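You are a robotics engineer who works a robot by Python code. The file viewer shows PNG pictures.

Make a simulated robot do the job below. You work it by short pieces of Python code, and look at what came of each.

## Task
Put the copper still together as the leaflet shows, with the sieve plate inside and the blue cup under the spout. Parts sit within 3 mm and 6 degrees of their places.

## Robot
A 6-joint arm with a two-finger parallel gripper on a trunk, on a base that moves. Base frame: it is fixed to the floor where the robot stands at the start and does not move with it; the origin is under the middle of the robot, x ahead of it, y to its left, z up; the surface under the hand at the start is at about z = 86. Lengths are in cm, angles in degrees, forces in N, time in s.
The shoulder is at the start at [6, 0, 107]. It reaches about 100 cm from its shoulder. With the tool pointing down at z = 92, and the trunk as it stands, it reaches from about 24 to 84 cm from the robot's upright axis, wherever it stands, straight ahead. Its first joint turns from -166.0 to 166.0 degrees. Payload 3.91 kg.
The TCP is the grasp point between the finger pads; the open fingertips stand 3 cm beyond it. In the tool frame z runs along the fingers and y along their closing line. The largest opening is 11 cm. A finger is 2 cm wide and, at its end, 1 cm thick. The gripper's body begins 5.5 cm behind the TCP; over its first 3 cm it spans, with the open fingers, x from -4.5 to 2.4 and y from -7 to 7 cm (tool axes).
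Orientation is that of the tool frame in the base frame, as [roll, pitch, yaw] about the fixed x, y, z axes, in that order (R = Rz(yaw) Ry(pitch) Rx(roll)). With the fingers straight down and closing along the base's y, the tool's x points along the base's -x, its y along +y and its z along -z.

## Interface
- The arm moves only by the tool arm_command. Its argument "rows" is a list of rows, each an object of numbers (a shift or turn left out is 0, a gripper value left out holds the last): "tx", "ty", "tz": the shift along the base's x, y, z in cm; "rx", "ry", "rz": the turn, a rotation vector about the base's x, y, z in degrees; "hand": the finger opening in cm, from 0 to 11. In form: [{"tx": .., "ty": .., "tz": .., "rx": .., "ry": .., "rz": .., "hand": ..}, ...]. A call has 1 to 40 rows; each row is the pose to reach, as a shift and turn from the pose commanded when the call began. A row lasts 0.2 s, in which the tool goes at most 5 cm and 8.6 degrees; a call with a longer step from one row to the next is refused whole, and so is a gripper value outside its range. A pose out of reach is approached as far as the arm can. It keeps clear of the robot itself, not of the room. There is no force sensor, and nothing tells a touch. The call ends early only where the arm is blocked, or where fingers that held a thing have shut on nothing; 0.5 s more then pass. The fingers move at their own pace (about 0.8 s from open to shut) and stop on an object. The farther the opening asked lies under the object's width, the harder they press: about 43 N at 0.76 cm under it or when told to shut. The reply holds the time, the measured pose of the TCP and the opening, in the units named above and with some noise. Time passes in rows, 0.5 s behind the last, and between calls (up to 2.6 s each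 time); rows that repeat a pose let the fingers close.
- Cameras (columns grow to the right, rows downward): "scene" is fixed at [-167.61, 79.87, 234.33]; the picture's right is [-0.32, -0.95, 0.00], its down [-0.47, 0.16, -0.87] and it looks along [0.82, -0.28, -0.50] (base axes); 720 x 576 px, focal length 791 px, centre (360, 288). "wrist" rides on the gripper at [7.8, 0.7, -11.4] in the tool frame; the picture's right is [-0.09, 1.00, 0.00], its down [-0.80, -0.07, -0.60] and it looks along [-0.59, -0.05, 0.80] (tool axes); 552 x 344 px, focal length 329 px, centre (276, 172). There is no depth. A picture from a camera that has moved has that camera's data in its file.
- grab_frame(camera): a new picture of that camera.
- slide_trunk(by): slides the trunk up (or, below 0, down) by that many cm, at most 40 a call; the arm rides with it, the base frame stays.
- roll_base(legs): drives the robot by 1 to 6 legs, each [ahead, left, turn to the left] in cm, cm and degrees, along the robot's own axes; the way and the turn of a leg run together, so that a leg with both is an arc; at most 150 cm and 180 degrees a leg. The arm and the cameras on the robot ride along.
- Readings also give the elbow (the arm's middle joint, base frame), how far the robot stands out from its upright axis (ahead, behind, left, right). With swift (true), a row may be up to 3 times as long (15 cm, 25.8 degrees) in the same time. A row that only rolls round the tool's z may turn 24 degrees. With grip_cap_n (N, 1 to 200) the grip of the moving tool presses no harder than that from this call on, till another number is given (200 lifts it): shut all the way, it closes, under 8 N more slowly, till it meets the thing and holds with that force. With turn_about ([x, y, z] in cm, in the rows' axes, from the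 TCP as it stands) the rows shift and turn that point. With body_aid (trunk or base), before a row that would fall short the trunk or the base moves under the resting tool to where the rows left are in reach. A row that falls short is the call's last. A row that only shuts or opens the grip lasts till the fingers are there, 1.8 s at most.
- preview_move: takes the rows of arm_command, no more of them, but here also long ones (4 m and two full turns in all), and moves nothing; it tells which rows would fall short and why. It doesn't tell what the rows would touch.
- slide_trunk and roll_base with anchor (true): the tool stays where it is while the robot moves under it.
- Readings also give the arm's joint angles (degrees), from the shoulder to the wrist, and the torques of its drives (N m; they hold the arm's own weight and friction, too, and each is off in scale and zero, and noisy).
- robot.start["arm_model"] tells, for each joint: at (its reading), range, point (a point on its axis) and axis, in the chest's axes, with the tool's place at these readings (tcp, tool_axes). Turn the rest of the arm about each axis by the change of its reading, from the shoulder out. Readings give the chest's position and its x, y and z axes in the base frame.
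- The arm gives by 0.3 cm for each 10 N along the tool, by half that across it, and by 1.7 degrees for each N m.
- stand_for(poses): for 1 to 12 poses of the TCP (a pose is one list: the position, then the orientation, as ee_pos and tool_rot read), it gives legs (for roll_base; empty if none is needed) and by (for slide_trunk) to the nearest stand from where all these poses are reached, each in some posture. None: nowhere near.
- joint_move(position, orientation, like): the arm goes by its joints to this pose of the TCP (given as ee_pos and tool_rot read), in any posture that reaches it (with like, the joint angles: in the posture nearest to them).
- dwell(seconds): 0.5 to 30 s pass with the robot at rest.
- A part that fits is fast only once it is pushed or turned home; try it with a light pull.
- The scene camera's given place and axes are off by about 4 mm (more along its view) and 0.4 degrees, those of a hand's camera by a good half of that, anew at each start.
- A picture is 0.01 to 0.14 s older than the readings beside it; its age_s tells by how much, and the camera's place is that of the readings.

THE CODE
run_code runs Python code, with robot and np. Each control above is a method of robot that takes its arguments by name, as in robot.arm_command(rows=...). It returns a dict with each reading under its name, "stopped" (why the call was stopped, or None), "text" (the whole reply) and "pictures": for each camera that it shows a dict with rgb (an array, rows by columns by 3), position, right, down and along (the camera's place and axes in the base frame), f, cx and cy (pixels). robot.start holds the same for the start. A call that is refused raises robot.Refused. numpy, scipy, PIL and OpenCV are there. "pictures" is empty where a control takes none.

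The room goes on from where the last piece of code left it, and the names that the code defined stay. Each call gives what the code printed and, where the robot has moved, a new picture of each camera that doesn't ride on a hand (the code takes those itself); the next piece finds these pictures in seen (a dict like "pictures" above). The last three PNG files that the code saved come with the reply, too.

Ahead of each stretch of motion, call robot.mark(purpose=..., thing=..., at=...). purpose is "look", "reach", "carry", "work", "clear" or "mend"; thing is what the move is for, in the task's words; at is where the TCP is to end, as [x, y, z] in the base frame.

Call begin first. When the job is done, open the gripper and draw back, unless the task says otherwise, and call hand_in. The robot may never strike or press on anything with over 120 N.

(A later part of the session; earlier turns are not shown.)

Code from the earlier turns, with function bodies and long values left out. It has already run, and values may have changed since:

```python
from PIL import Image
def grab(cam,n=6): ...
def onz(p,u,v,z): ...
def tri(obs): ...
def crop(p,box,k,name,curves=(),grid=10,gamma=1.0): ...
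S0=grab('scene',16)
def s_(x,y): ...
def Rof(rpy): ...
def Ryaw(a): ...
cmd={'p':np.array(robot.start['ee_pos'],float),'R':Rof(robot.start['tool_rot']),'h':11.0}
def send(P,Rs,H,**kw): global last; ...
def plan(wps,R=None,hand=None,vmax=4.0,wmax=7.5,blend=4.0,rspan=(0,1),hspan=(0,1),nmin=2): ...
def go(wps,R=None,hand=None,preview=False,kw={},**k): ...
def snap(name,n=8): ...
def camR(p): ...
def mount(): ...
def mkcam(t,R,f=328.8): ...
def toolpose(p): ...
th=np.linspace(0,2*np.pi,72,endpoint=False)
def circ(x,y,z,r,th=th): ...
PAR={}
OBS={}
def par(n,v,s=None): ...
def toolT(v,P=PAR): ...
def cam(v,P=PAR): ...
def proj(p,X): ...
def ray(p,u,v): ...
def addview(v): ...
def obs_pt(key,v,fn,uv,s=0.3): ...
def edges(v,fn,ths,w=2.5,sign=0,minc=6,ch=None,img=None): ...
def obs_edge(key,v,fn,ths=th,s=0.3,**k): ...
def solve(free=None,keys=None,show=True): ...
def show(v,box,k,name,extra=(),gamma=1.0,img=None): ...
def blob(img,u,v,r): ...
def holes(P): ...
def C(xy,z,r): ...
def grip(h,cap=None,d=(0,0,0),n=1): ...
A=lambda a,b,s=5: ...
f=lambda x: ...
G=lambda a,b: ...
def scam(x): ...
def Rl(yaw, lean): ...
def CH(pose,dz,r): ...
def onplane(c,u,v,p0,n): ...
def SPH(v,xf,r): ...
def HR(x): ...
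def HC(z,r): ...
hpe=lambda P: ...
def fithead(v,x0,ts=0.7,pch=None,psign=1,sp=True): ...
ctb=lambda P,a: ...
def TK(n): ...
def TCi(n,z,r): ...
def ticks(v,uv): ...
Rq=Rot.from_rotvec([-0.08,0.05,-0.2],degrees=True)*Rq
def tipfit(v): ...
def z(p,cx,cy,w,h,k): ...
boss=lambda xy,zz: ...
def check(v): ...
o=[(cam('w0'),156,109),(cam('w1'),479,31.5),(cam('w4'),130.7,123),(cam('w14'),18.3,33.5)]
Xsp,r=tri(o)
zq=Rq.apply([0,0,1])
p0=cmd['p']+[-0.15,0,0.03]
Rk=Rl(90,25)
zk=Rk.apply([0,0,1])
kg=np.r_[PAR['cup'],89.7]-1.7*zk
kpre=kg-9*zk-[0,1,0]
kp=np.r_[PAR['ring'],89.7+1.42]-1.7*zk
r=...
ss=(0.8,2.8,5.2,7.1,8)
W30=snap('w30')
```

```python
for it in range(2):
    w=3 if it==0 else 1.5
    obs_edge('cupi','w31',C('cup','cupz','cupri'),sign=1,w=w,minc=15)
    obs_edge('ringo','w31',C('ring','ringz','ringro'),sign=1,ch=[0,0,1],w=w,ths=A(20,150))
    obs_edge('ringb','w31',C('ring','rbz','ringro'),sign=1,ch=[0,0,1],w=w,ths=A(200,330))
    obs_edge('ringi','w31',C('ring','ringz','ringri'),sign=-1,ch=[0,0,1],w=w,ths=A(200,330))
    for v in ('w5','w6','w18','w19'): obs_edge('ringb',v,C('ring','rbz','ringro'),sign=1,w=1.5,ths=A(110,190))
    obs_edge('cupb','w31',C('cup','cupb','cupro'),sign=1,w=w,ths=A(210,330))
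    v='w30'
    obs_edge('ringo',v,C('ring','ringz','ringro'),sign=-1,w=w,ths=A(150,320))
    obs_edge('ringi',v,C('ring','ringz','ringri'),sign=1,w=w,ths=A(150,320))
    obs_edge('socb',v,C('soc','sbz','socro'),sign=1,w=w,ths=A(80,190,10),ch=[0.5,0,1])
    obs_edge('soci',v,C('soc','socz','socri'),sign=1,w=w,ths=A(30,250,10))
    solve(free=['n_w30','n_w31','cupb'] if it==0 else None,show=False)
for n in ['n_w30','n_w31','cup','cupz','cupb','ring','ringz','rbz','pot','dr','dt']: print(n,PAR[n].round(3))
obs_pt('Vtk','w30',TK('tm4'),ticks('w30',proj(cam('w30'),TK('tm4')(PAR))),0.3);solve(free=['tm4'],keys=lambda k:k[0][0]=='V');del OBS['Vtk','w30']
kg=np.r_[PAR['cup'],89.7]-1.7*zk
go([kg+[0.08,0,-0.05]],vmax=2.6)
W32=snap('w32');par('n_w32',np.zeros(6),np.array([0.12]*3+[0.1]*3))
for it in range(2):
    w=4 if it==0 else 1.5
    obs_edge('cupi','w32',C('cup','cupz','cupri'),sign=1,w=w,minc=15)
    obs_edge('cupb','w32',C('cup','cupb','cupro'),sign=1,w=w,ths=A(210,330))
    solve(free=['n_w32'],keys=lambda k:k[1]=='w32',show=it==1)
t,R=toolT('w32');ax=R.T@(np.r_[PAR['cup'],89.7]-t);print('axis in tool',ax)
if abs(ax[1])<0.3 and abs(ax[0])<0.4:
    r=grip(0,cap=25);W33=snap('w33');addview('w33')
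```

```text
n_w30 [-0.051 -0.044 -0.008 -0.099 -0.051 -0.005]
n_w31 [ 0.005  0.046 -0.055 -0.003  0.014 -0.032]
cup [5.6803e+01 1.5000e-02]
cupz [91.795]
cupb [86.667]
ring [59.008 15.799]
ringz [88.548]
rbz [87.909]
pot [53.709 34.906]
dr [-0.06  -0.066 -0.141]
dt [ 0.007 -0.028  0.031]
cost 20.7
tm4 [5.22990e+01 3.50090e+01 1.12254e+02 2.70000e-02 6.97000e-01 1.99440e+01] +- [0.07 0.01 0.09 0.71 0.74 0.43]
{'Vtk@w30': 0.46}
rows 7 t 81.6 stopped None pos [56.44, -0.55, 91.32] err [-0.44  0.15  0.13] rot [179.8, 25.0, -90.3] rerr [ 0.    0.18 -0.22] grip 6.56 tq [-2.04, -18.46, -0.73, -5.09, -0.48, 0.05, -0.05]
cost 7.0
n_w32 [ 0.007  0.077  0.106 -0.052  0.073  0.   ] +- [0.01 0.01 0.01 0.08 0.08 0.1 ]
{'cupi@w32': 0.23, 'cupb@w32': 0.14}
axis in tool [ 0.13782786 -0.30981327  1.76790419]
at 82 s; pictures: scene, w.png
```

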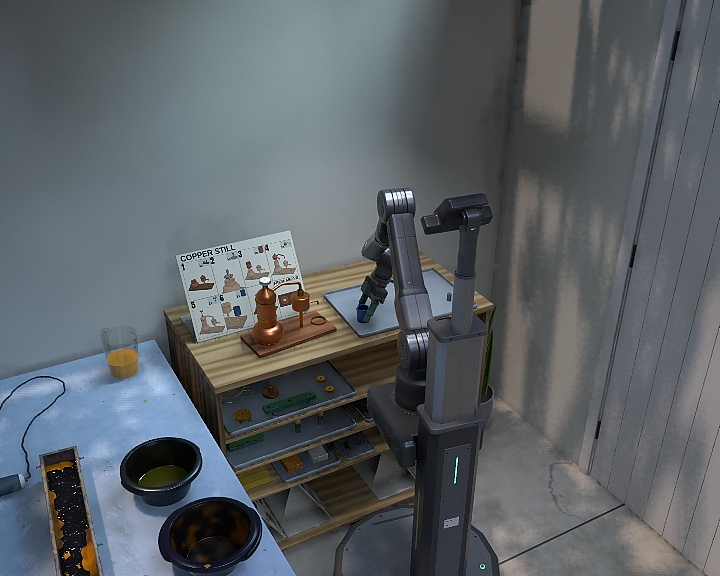

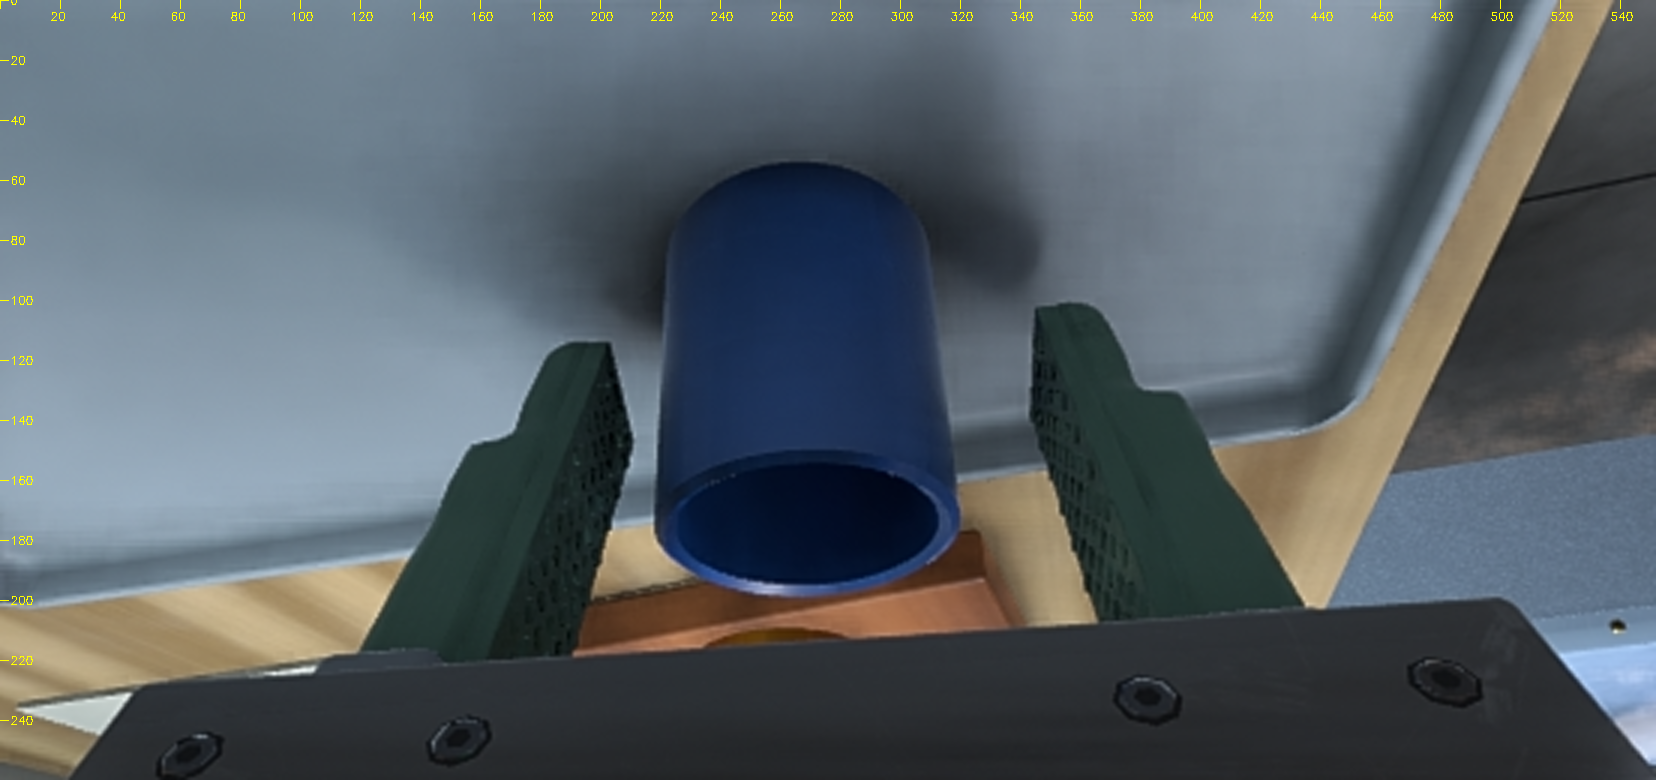

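```python
c30=cam('w30');Dd=onz(c30,*blob(W30['rgb'],818.5/3,257.5/3,4),110.43);print('dial centre at z 110.43',Dd)
PAR['tm4'][:]=np.r_[Dd,0,0,20.1]
show('w30',(230,40,320,120),9,'a.png',extra=[TK('tm4')(PAR),circ(*Dd,1.72),circ(Dd[0],Dd[1],Dd[2]-1.15,1.9)])
r=grip(0,cap=25,d=(0.2,0,-0.05));W33=snap('w33');par('n_w33',np.zeros(6),np.array([0.12]*3+[0.1]*3))
for it in range(2):
    w=4 if it==0 else 1.5
    obs_edge('cupi','w33',C('cup','cupz','cupri'),sign=1,w=w,minc=15)
    obs_edge('cupb','w33',C('cup','cupb','cupro'),sign=1,w=w,ths=A(210,330))
    solve(free=['n_w33'],keys=lambda k:k[1]=='w33',show=it==1)
t,R=toolT('w33');KT=R.T@(G('cup','cupz')-t);KR=R.T;print(t,KT)
S33=grab('scene',12);crop(S33,(235,265,395,360),9,'b.png')
```

```text
dial centre at z 110.43 [ 53.73093381  34.86496509 110.43      ]
rows 2 t 83.1 stopped None pos [56.8, -0.59, 91.23] err [-0.28  0.11  0.09] rot [179.6, 25.1, -90.2] rerr [ 0.1   0.36 -0.03] grip 4.27 tq [-1.48, -20.09, -1.09, -4.76, -0.61, 0.14, -0.2]
cost 7.0
n_w33 [-0.118 -0.05  -0.035 -0.002  0.028  0.001] +- [0.01 0.01 0.01 0.08 0.08 0.1 ]
{'cupi@w33': 0.23, 'cupb@w33': 0.16}
[56.82731729 -0.4864982  91.27836464] [-0.67270784  0.02857918 -0.2561157 ]
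at 83 s; pictures: scene, a.png, w.png, b.png
```

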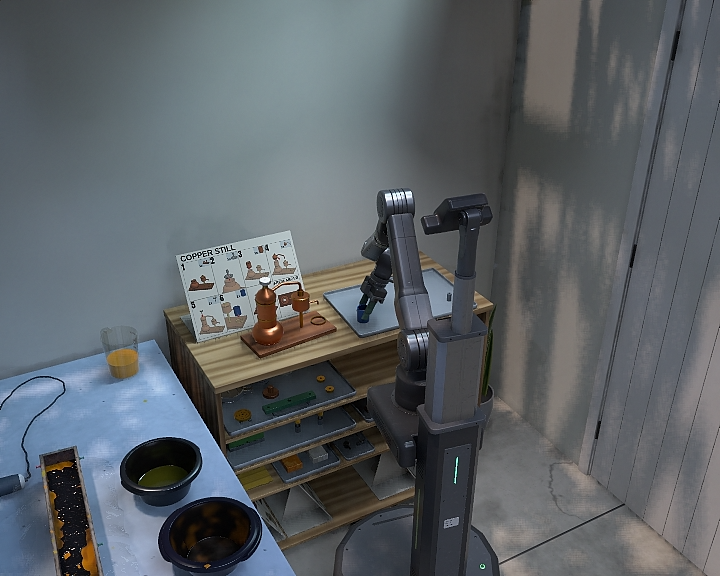

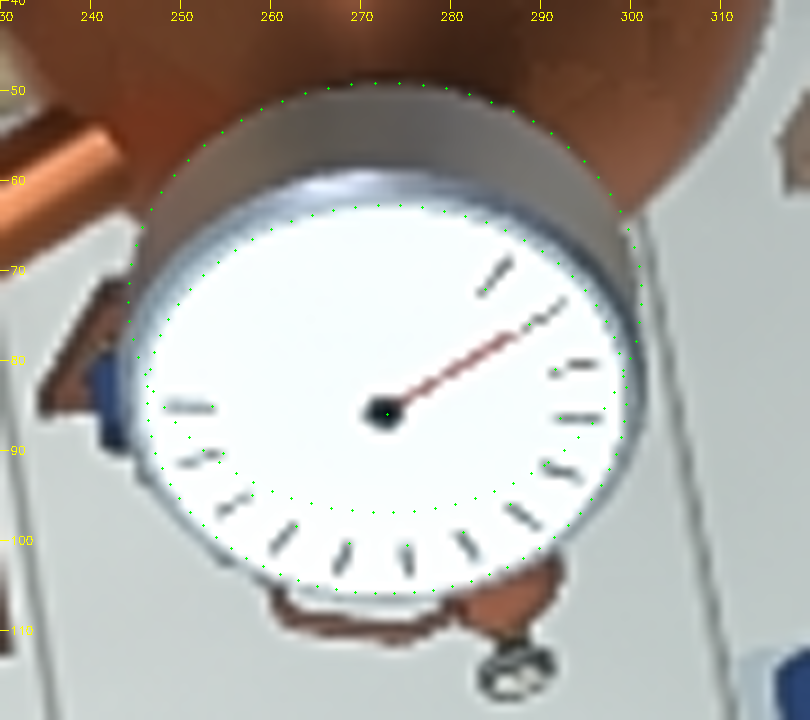

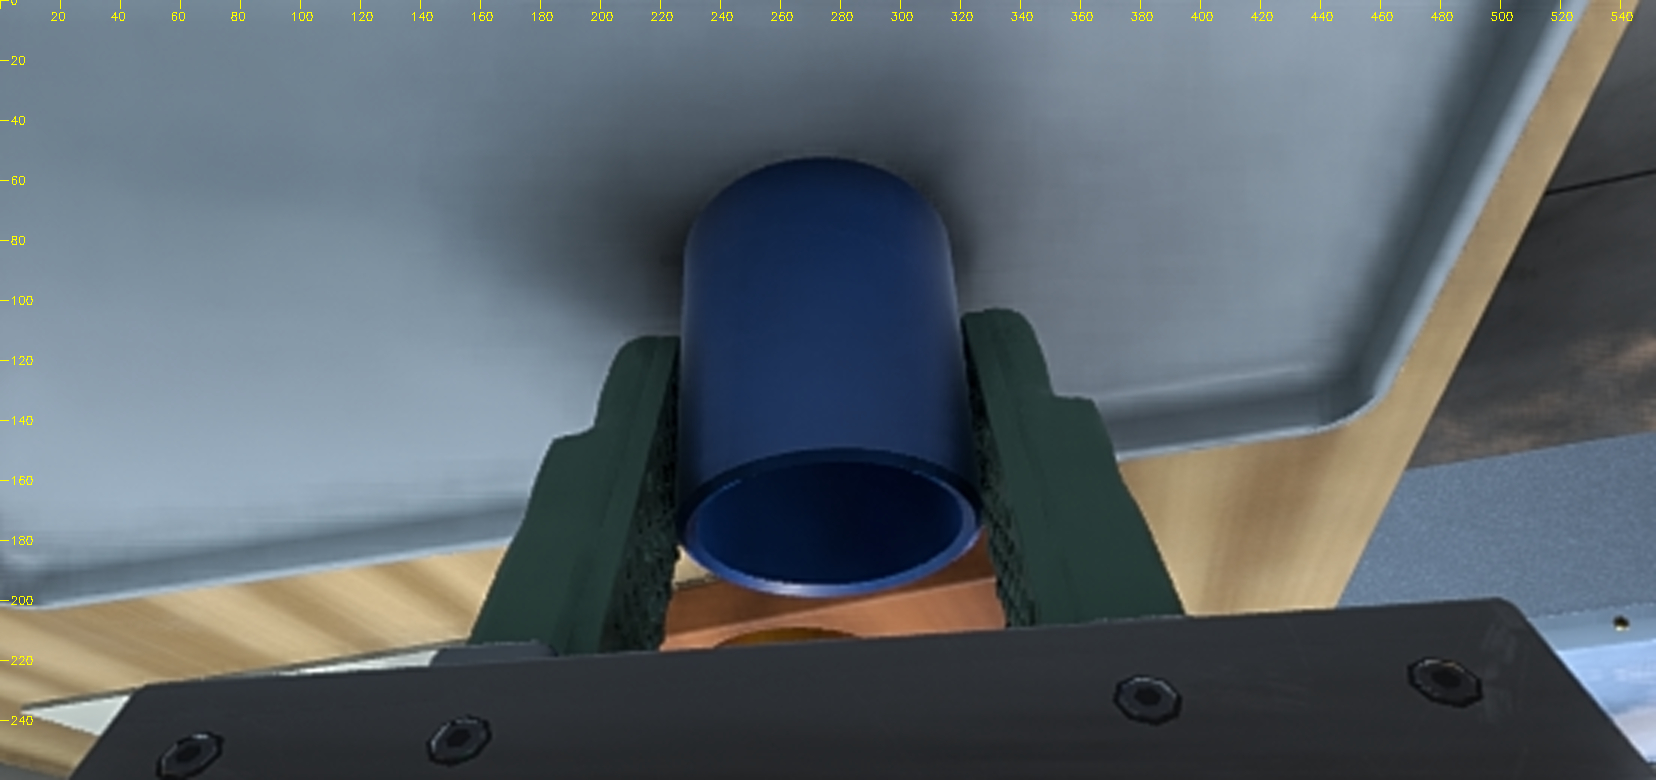

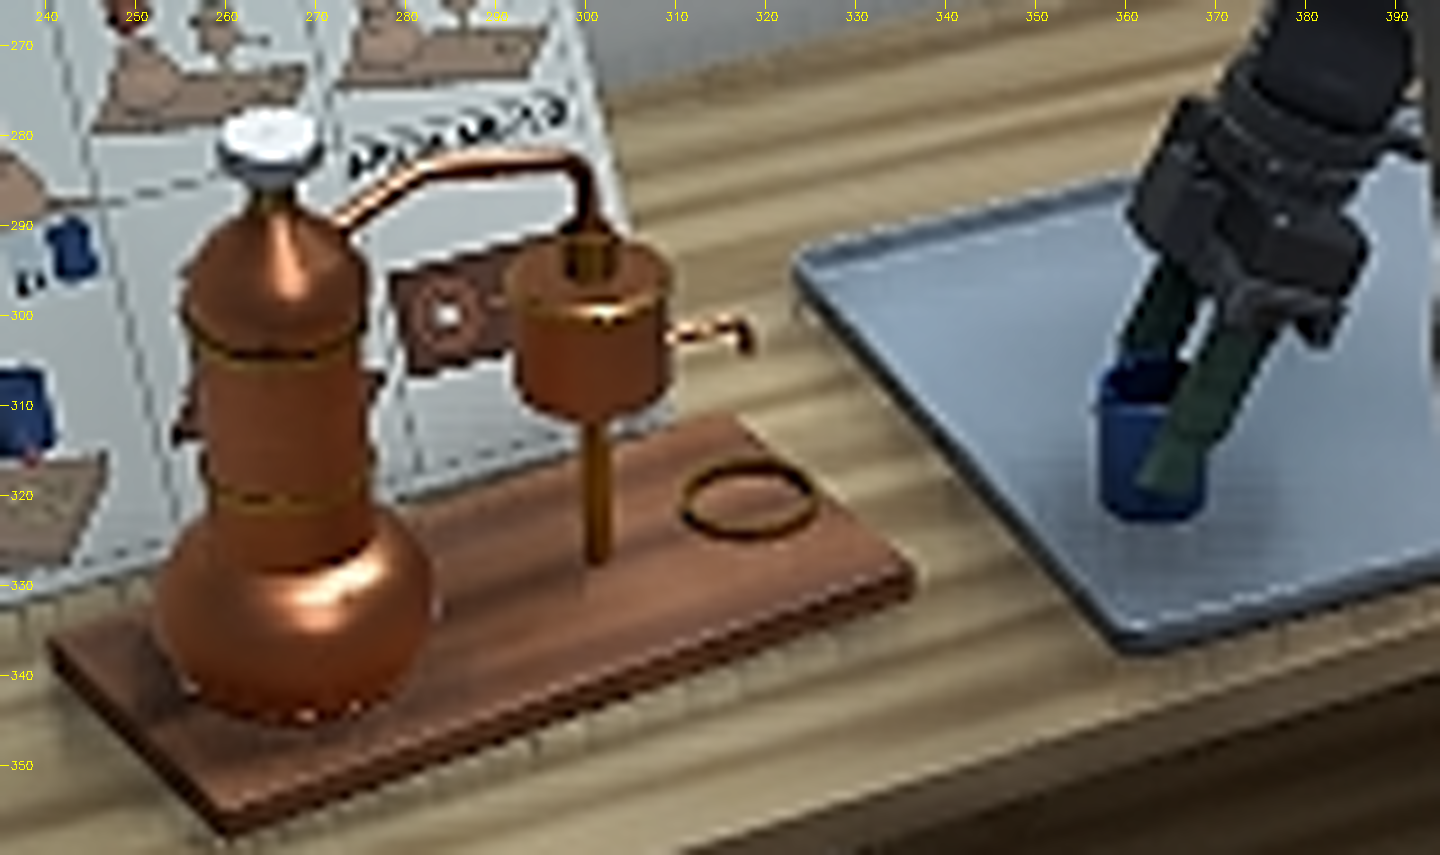

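```python
p0=cmd['p'].copy();q=p0+np.r_[PAR['ring']-PAR['cup'],2.53]+[-0.08,0.12,0]
robot.mark(purpose='carry',thing='blue cup',at=list(q-[0,0,1.15]))
dd=q-p0
P=[p0+[dd[0]*f,dd[1]*f,z] for f,z in [(0,0.6),(0.02,1.7),(0.1,2.4),(0.25,2.53),(0.42,2.53),(0.58,2.53),(0.71,2.53),(0.82,2.53),(0.91,2.53),(0.97,2.53),(1,2.53)]]
send(P,[cmd['R']]*len(P),[None]*len(P))
W34=snap('w34');par('n_w34',np.zeros(6),np.array([0.09]*3+[0.08]*3))
t,R=toolT('w34');print('cup top',t+R@KT)
show('w34',(170,20,400,230),5,'a.png',extra=[C('ring','ringz','ringri')(PAR,th),C('ring','rbz','ringro')(PAR,th),circ(*(t+R@KT),1.85),SPH('w34',lambda P:P['sp'],'spr')(PAR,th[::4])],gamma=0.7)
S34=grab('scene',12);crop(S34,(275,265,365,345),10,'b.png')
```

```text
rows 11 t 86.5 stopped None pos [58.98, 15.0, 93.81] err [-0.23 -0.2   0.14] rot [179.6, 25.1, -90.2] rerr [ 0.1   0.36 -0.03] grip 4.27 tq [-1.55, -20.43, -0.62, -6.51, -0.58, -0.05, -0.21]
cup top [58.86755036 15.59051901 94.2411553 ]
at 87 s; pictures: scene, w.png, a.png, b.png
```

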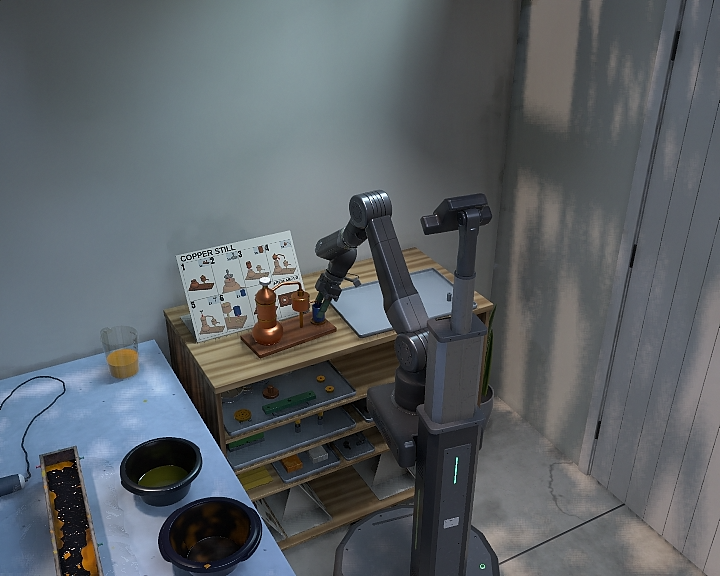

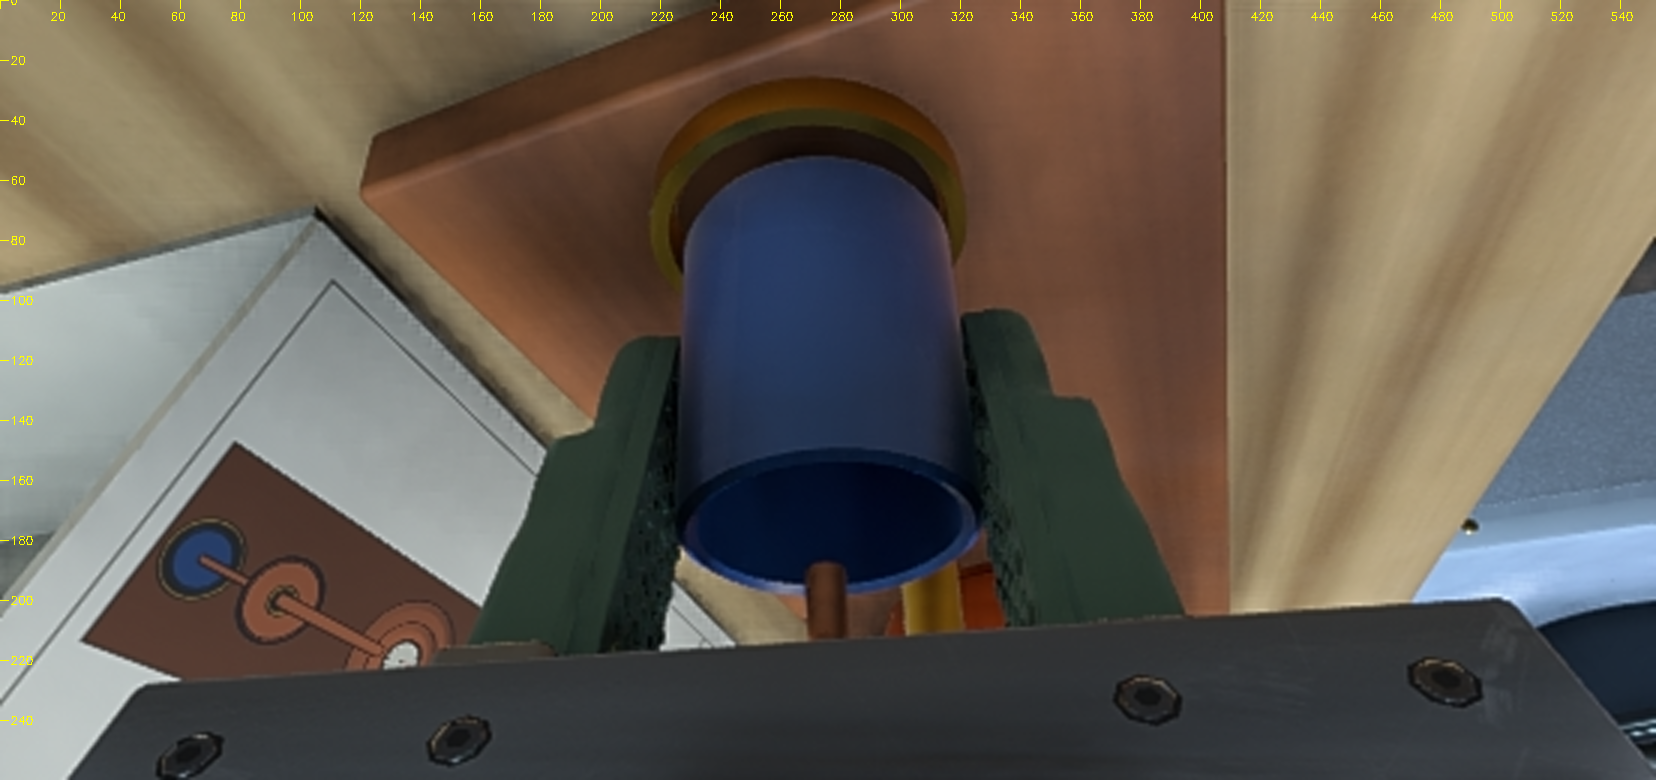

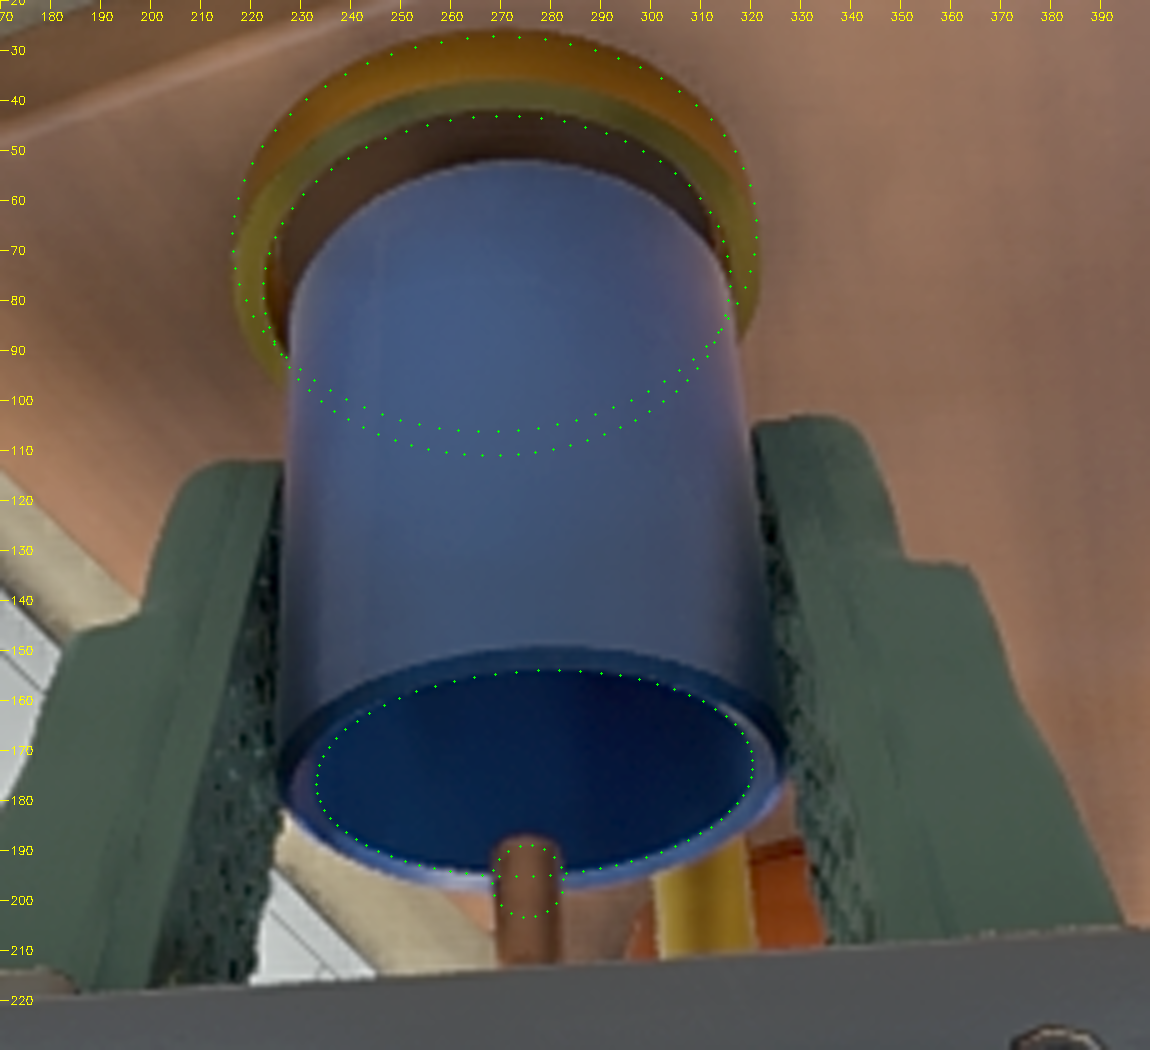

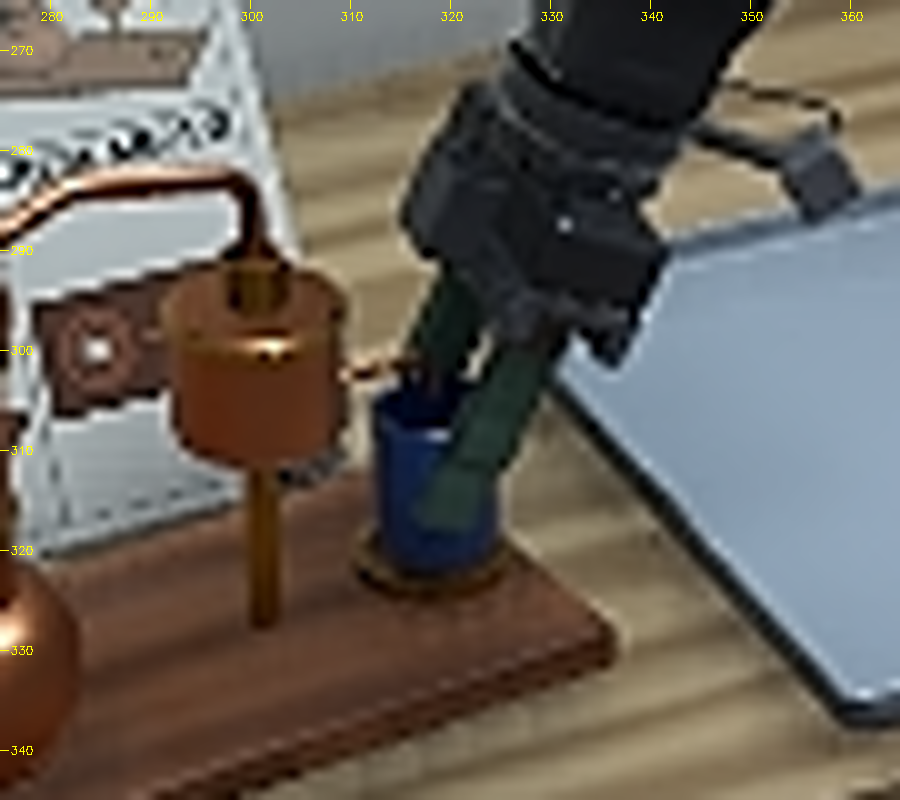

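```python
def ringfit(v):
    for it in range(2):
        w=3 if it==0 else 1.5
        obs_edge('ringb',v,C('ring','rbz','ringro'),sign=1,ch=[0,0,1],w=w,ths=A(205,335))
        obs_edge('ringi',v,C('ring','ringz','ringri'),sign=1,ch=[0,1,-0.3],w=w,ths=A(185,355))
        obs_edge('ringo',v,C('ring','ringz','ringro'),sign=1,ch=[1,0,-1],w=w,ths=A(230,310))
        solve(free=['n_'+v],keys=lambda k:k[1]==v,show=it==1)
    t,R=toolT(v);top=t+R@KT;bot=top+R@KR@np.array([0,0,-5.25]);print('cup top',top.round(2),'bottom',bot.round(2),'ring',PAR['ring'].round(2),PAR['rbz'].round(2))
    return top,bot
top,bot=ringfit('w34')
d=np.r_[PAR['ring']-bot[:2],0]*0.8;print(d);assert np.linalg.norm(d)<0.4
dz=bot[2]-PAR['rbz'][0]+0.08
p0=cmd['p'].copy()
send([p0+d+[0,0,-z] for z in (0.05,0.45,dz-0.25,dz)],[cmd['R']]*4,[None]*4)
W35=snap('w35');par('n_w35',np.zeros(6),np.array([0.09]*3+[0.08]*3))
top,bot=ringfit('w35')
show('w35',(170,20,400,230),5,'a.png',extra=[circ(*top,1.85)],gamma=0.7)
```

```text
cost 25.0
n_w34 [ 0.02   0.035  0.021  0.043 -0.001 -0.   ] +- [0.01 0.03 0.04 0.08 0.08 0.08]
{'ringb@w34': 0.38, 'ringi@w34': 0.28, 'ringo@w34': 0.31}
cup top [58.89 15.63 94.26] bottom [58.88 15.62 89.01] ring [59.01 15.8 ] [87.91]
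[0.10095098 0.14473092 0.        ]
rows 4 t 87.6 stopped None pos [59.1, 15.07, 92.64] err [-0.21 -0.28  0.15] rot [179.6, 25.1, -90.2] rerr [ 0.1   0.36 -0.03] grip 4.27 tq [-0.66, -20.69, -0.77, -6.32, -0.55, -0.06, -0.19]
no edges ringo w35
cost 26.4
n_w35 [ 0.013 -0.086 -0.147  0.049 -0.01  -0.   ] +- [0.01 0.03 0.03 0.08 0.08 0.08]
{'ringb@w35': 0.35, 'ringi@w35': 0.27, 'ringo@w35': 0.33}
cup top [59.04 15.73 93.15] bottom [59.04 15.74 87.9 ] ring [59.01 15.8 ] [87.91]
at 88 s; pictures: scene, w.png, a.png
```

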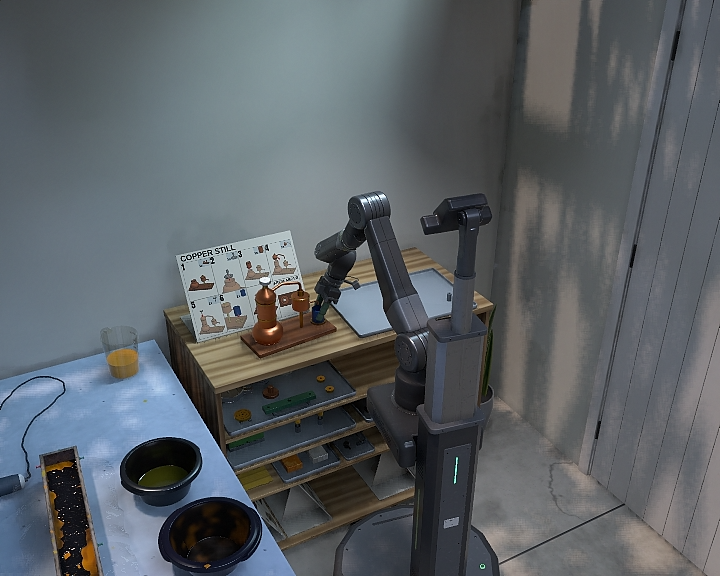

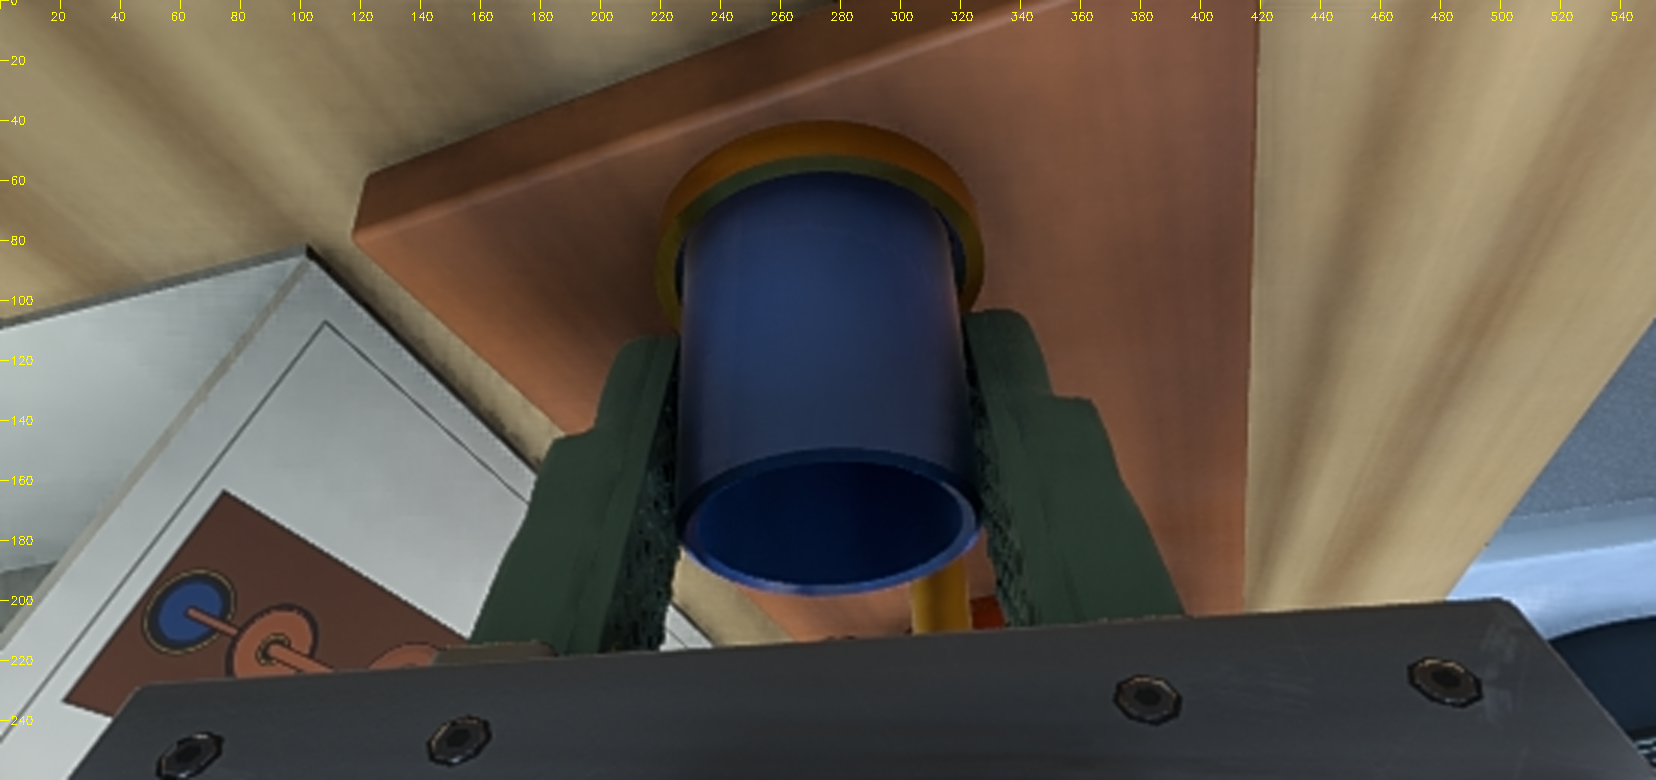

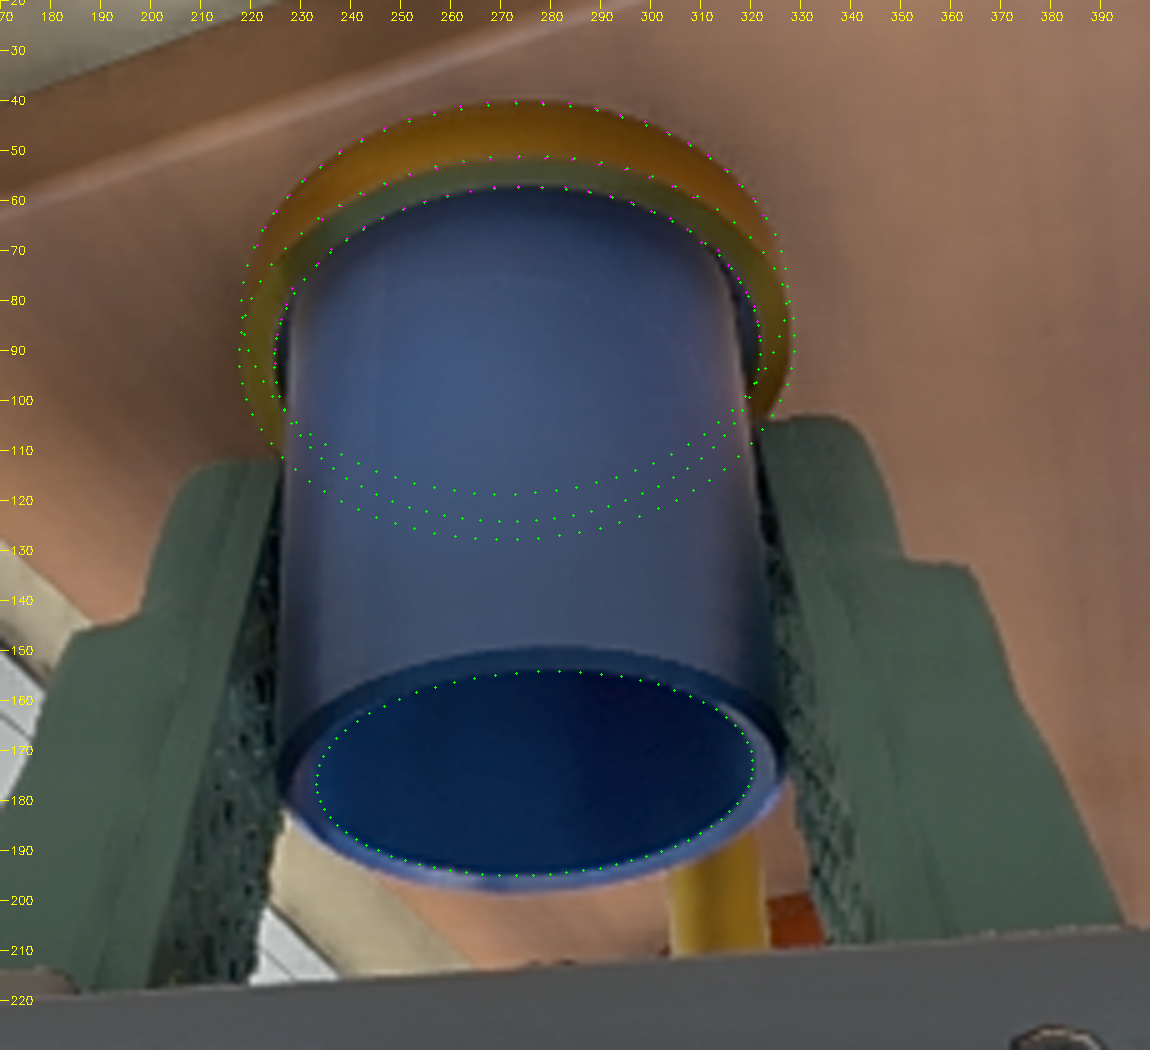

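```python
p0=cmd['p']+[0,0.04,-0.13]
ss=(0.8,2.8,6,9.5,12.6,14.9,16)
end=p0-16*zk-[0,3,0]
robot.mark(purpose='clear',thing='blue cup',at=list(end))
send([p0]*3+[p0-s*zk-np.array([0,3*s/16,0]) for s in ss],[cmd['R']]*10,[None]+[7.5]*9)
W36=snap('w36');par('n_w36',np.zeros(6),np.array([0.09]*3+[0.08]*3))
par('ke',PAR['ring']);par('kez',93.12,0.08)
for it in range(2):
    w=3 if it==0 else 1.5
    obs_edge('ringb','w36',C('ring','rbz','ringro'),sign=1,ch=[0,0,1],w=w,ths=A(205,335))
    obs_edge('ringi','w36',C('ring','ringz','ringri'),sign=1,ch=[0,1,-1],w=w,ths=A(195,345))
    solve(free=['n_w36'],keys=lambda k:k[1]=='w36',show=it==1)
for it in range(2):
    obs_edge('Ke','w36',C('ke','kez','cupri'),sign=1,w=2.5,minc=15,ths=A(120,420))
    solve(free=['ke','kez'],keys=lambda k:k[0]=='Ke',show=it==1)
S36=grab('scene',16);crop(S36,(235,265,375,365),10,'b.png')
df=np.abs(S36['rgb'].astype(float)/S36['rgb'].mean()-S0['rgb'].astype(float)/S0['rgb'].mean()).mean(2)
Image.fromarray(np.clip(df*400,0,255).astype(np.uint8)[170:400,140:520]).resize((1140,690)).save('c.png')
```

```text
rows 10 t 90.4 stopped None pos [58.93, 5.41, 106.95] err [-0.38 -0.21  0.09] rot [-179.9, 24.8, -90.0] rerr [-0.2  -0.09 -0.04] grip 7.5 tq [-1.88, -16.85, -0.73, -7.1, -0.7, 0.05, -0.12]
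cost 3.7
n_w36 [ 0.025 -0.098 -0.049 -0.033 -0.004 -0.003] +- [0.03 0.06 0.07 0.08 0.08 0.08]
{'ringb@w36': 0.14, 'ringi@w36': 0.11}
cost 4.0
ke [59.049 15.627] +- [0.01 0.06]
kez [93.205] +- [0.06]
{'Ke@w36': 0.21}
at 90 s; pictures: scene, w.png, b.png, c.png
```

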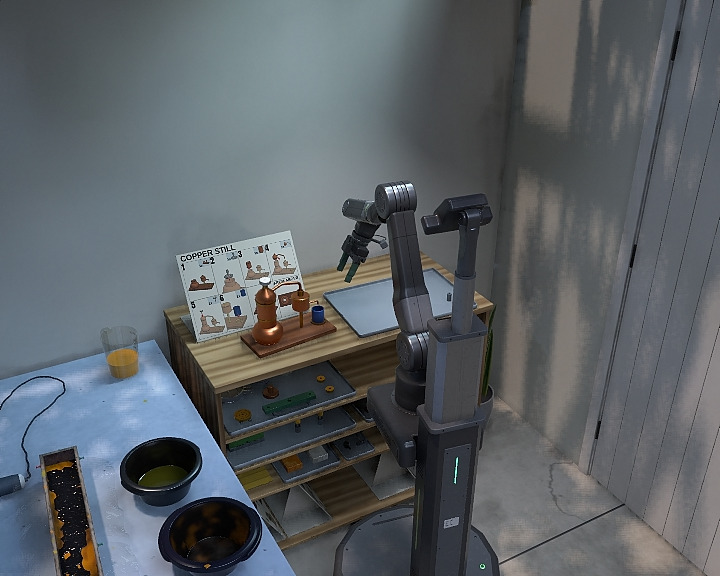

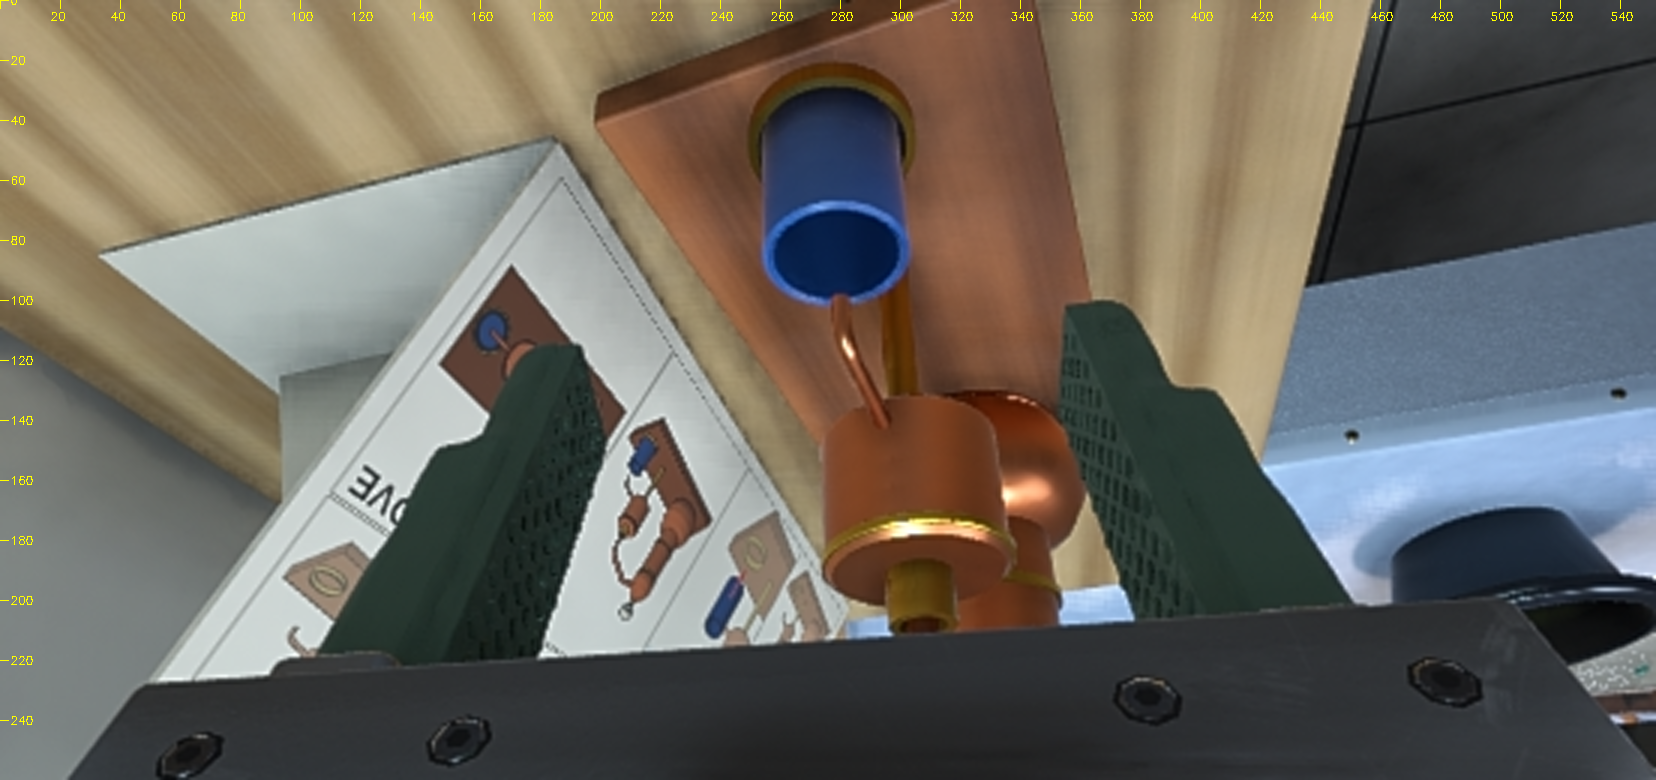

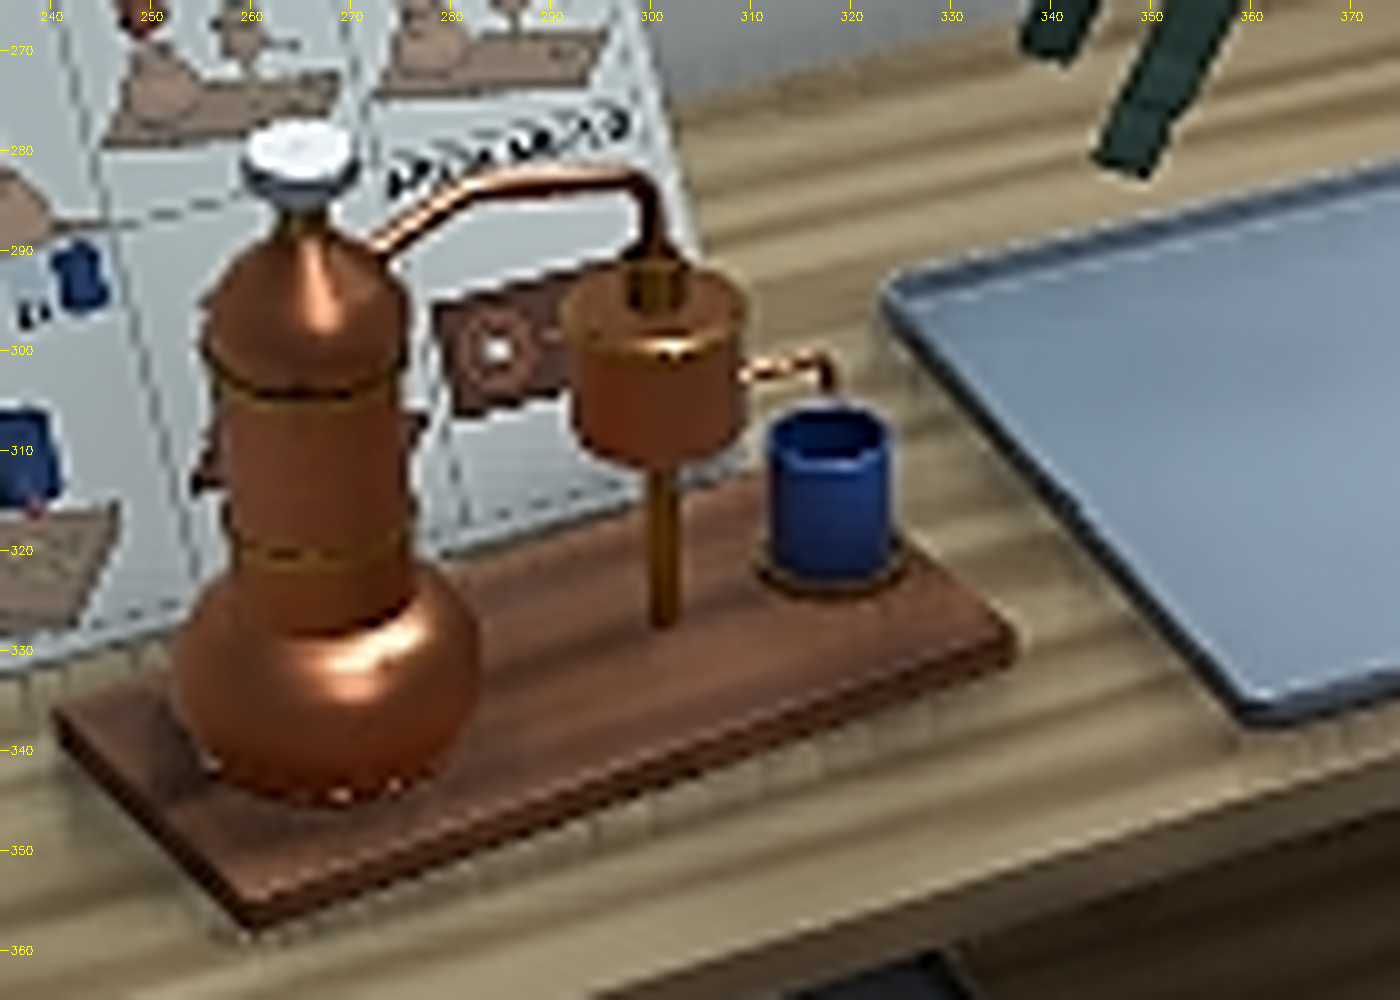

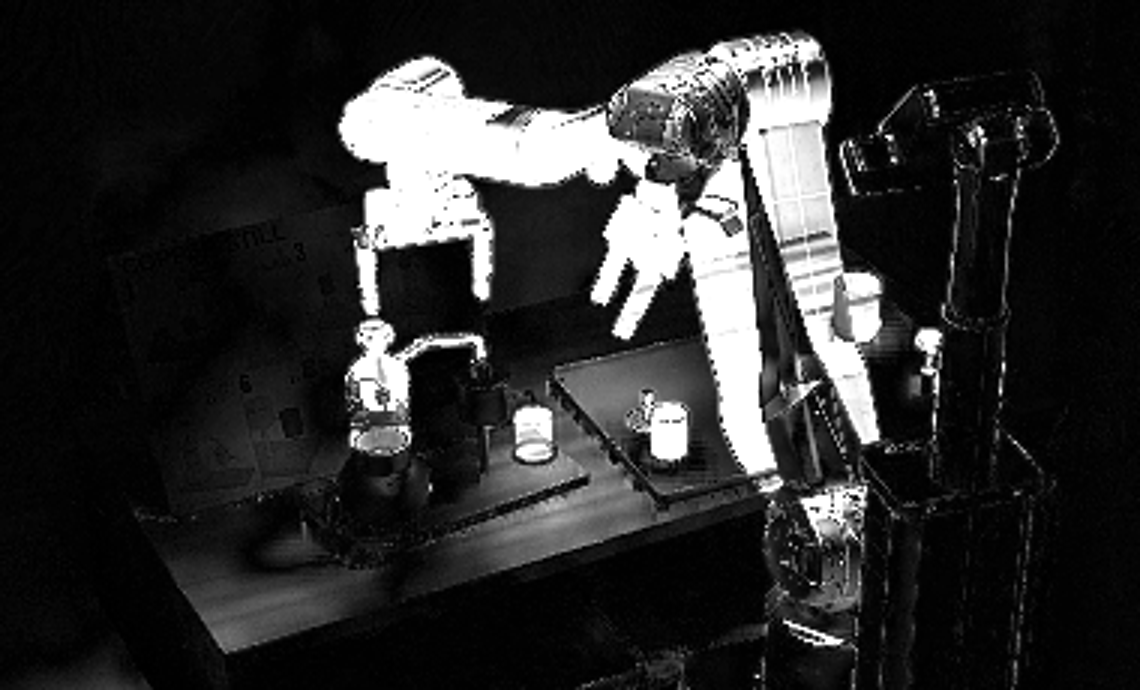

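Request:
hand_in()

```text
Handed in.
```

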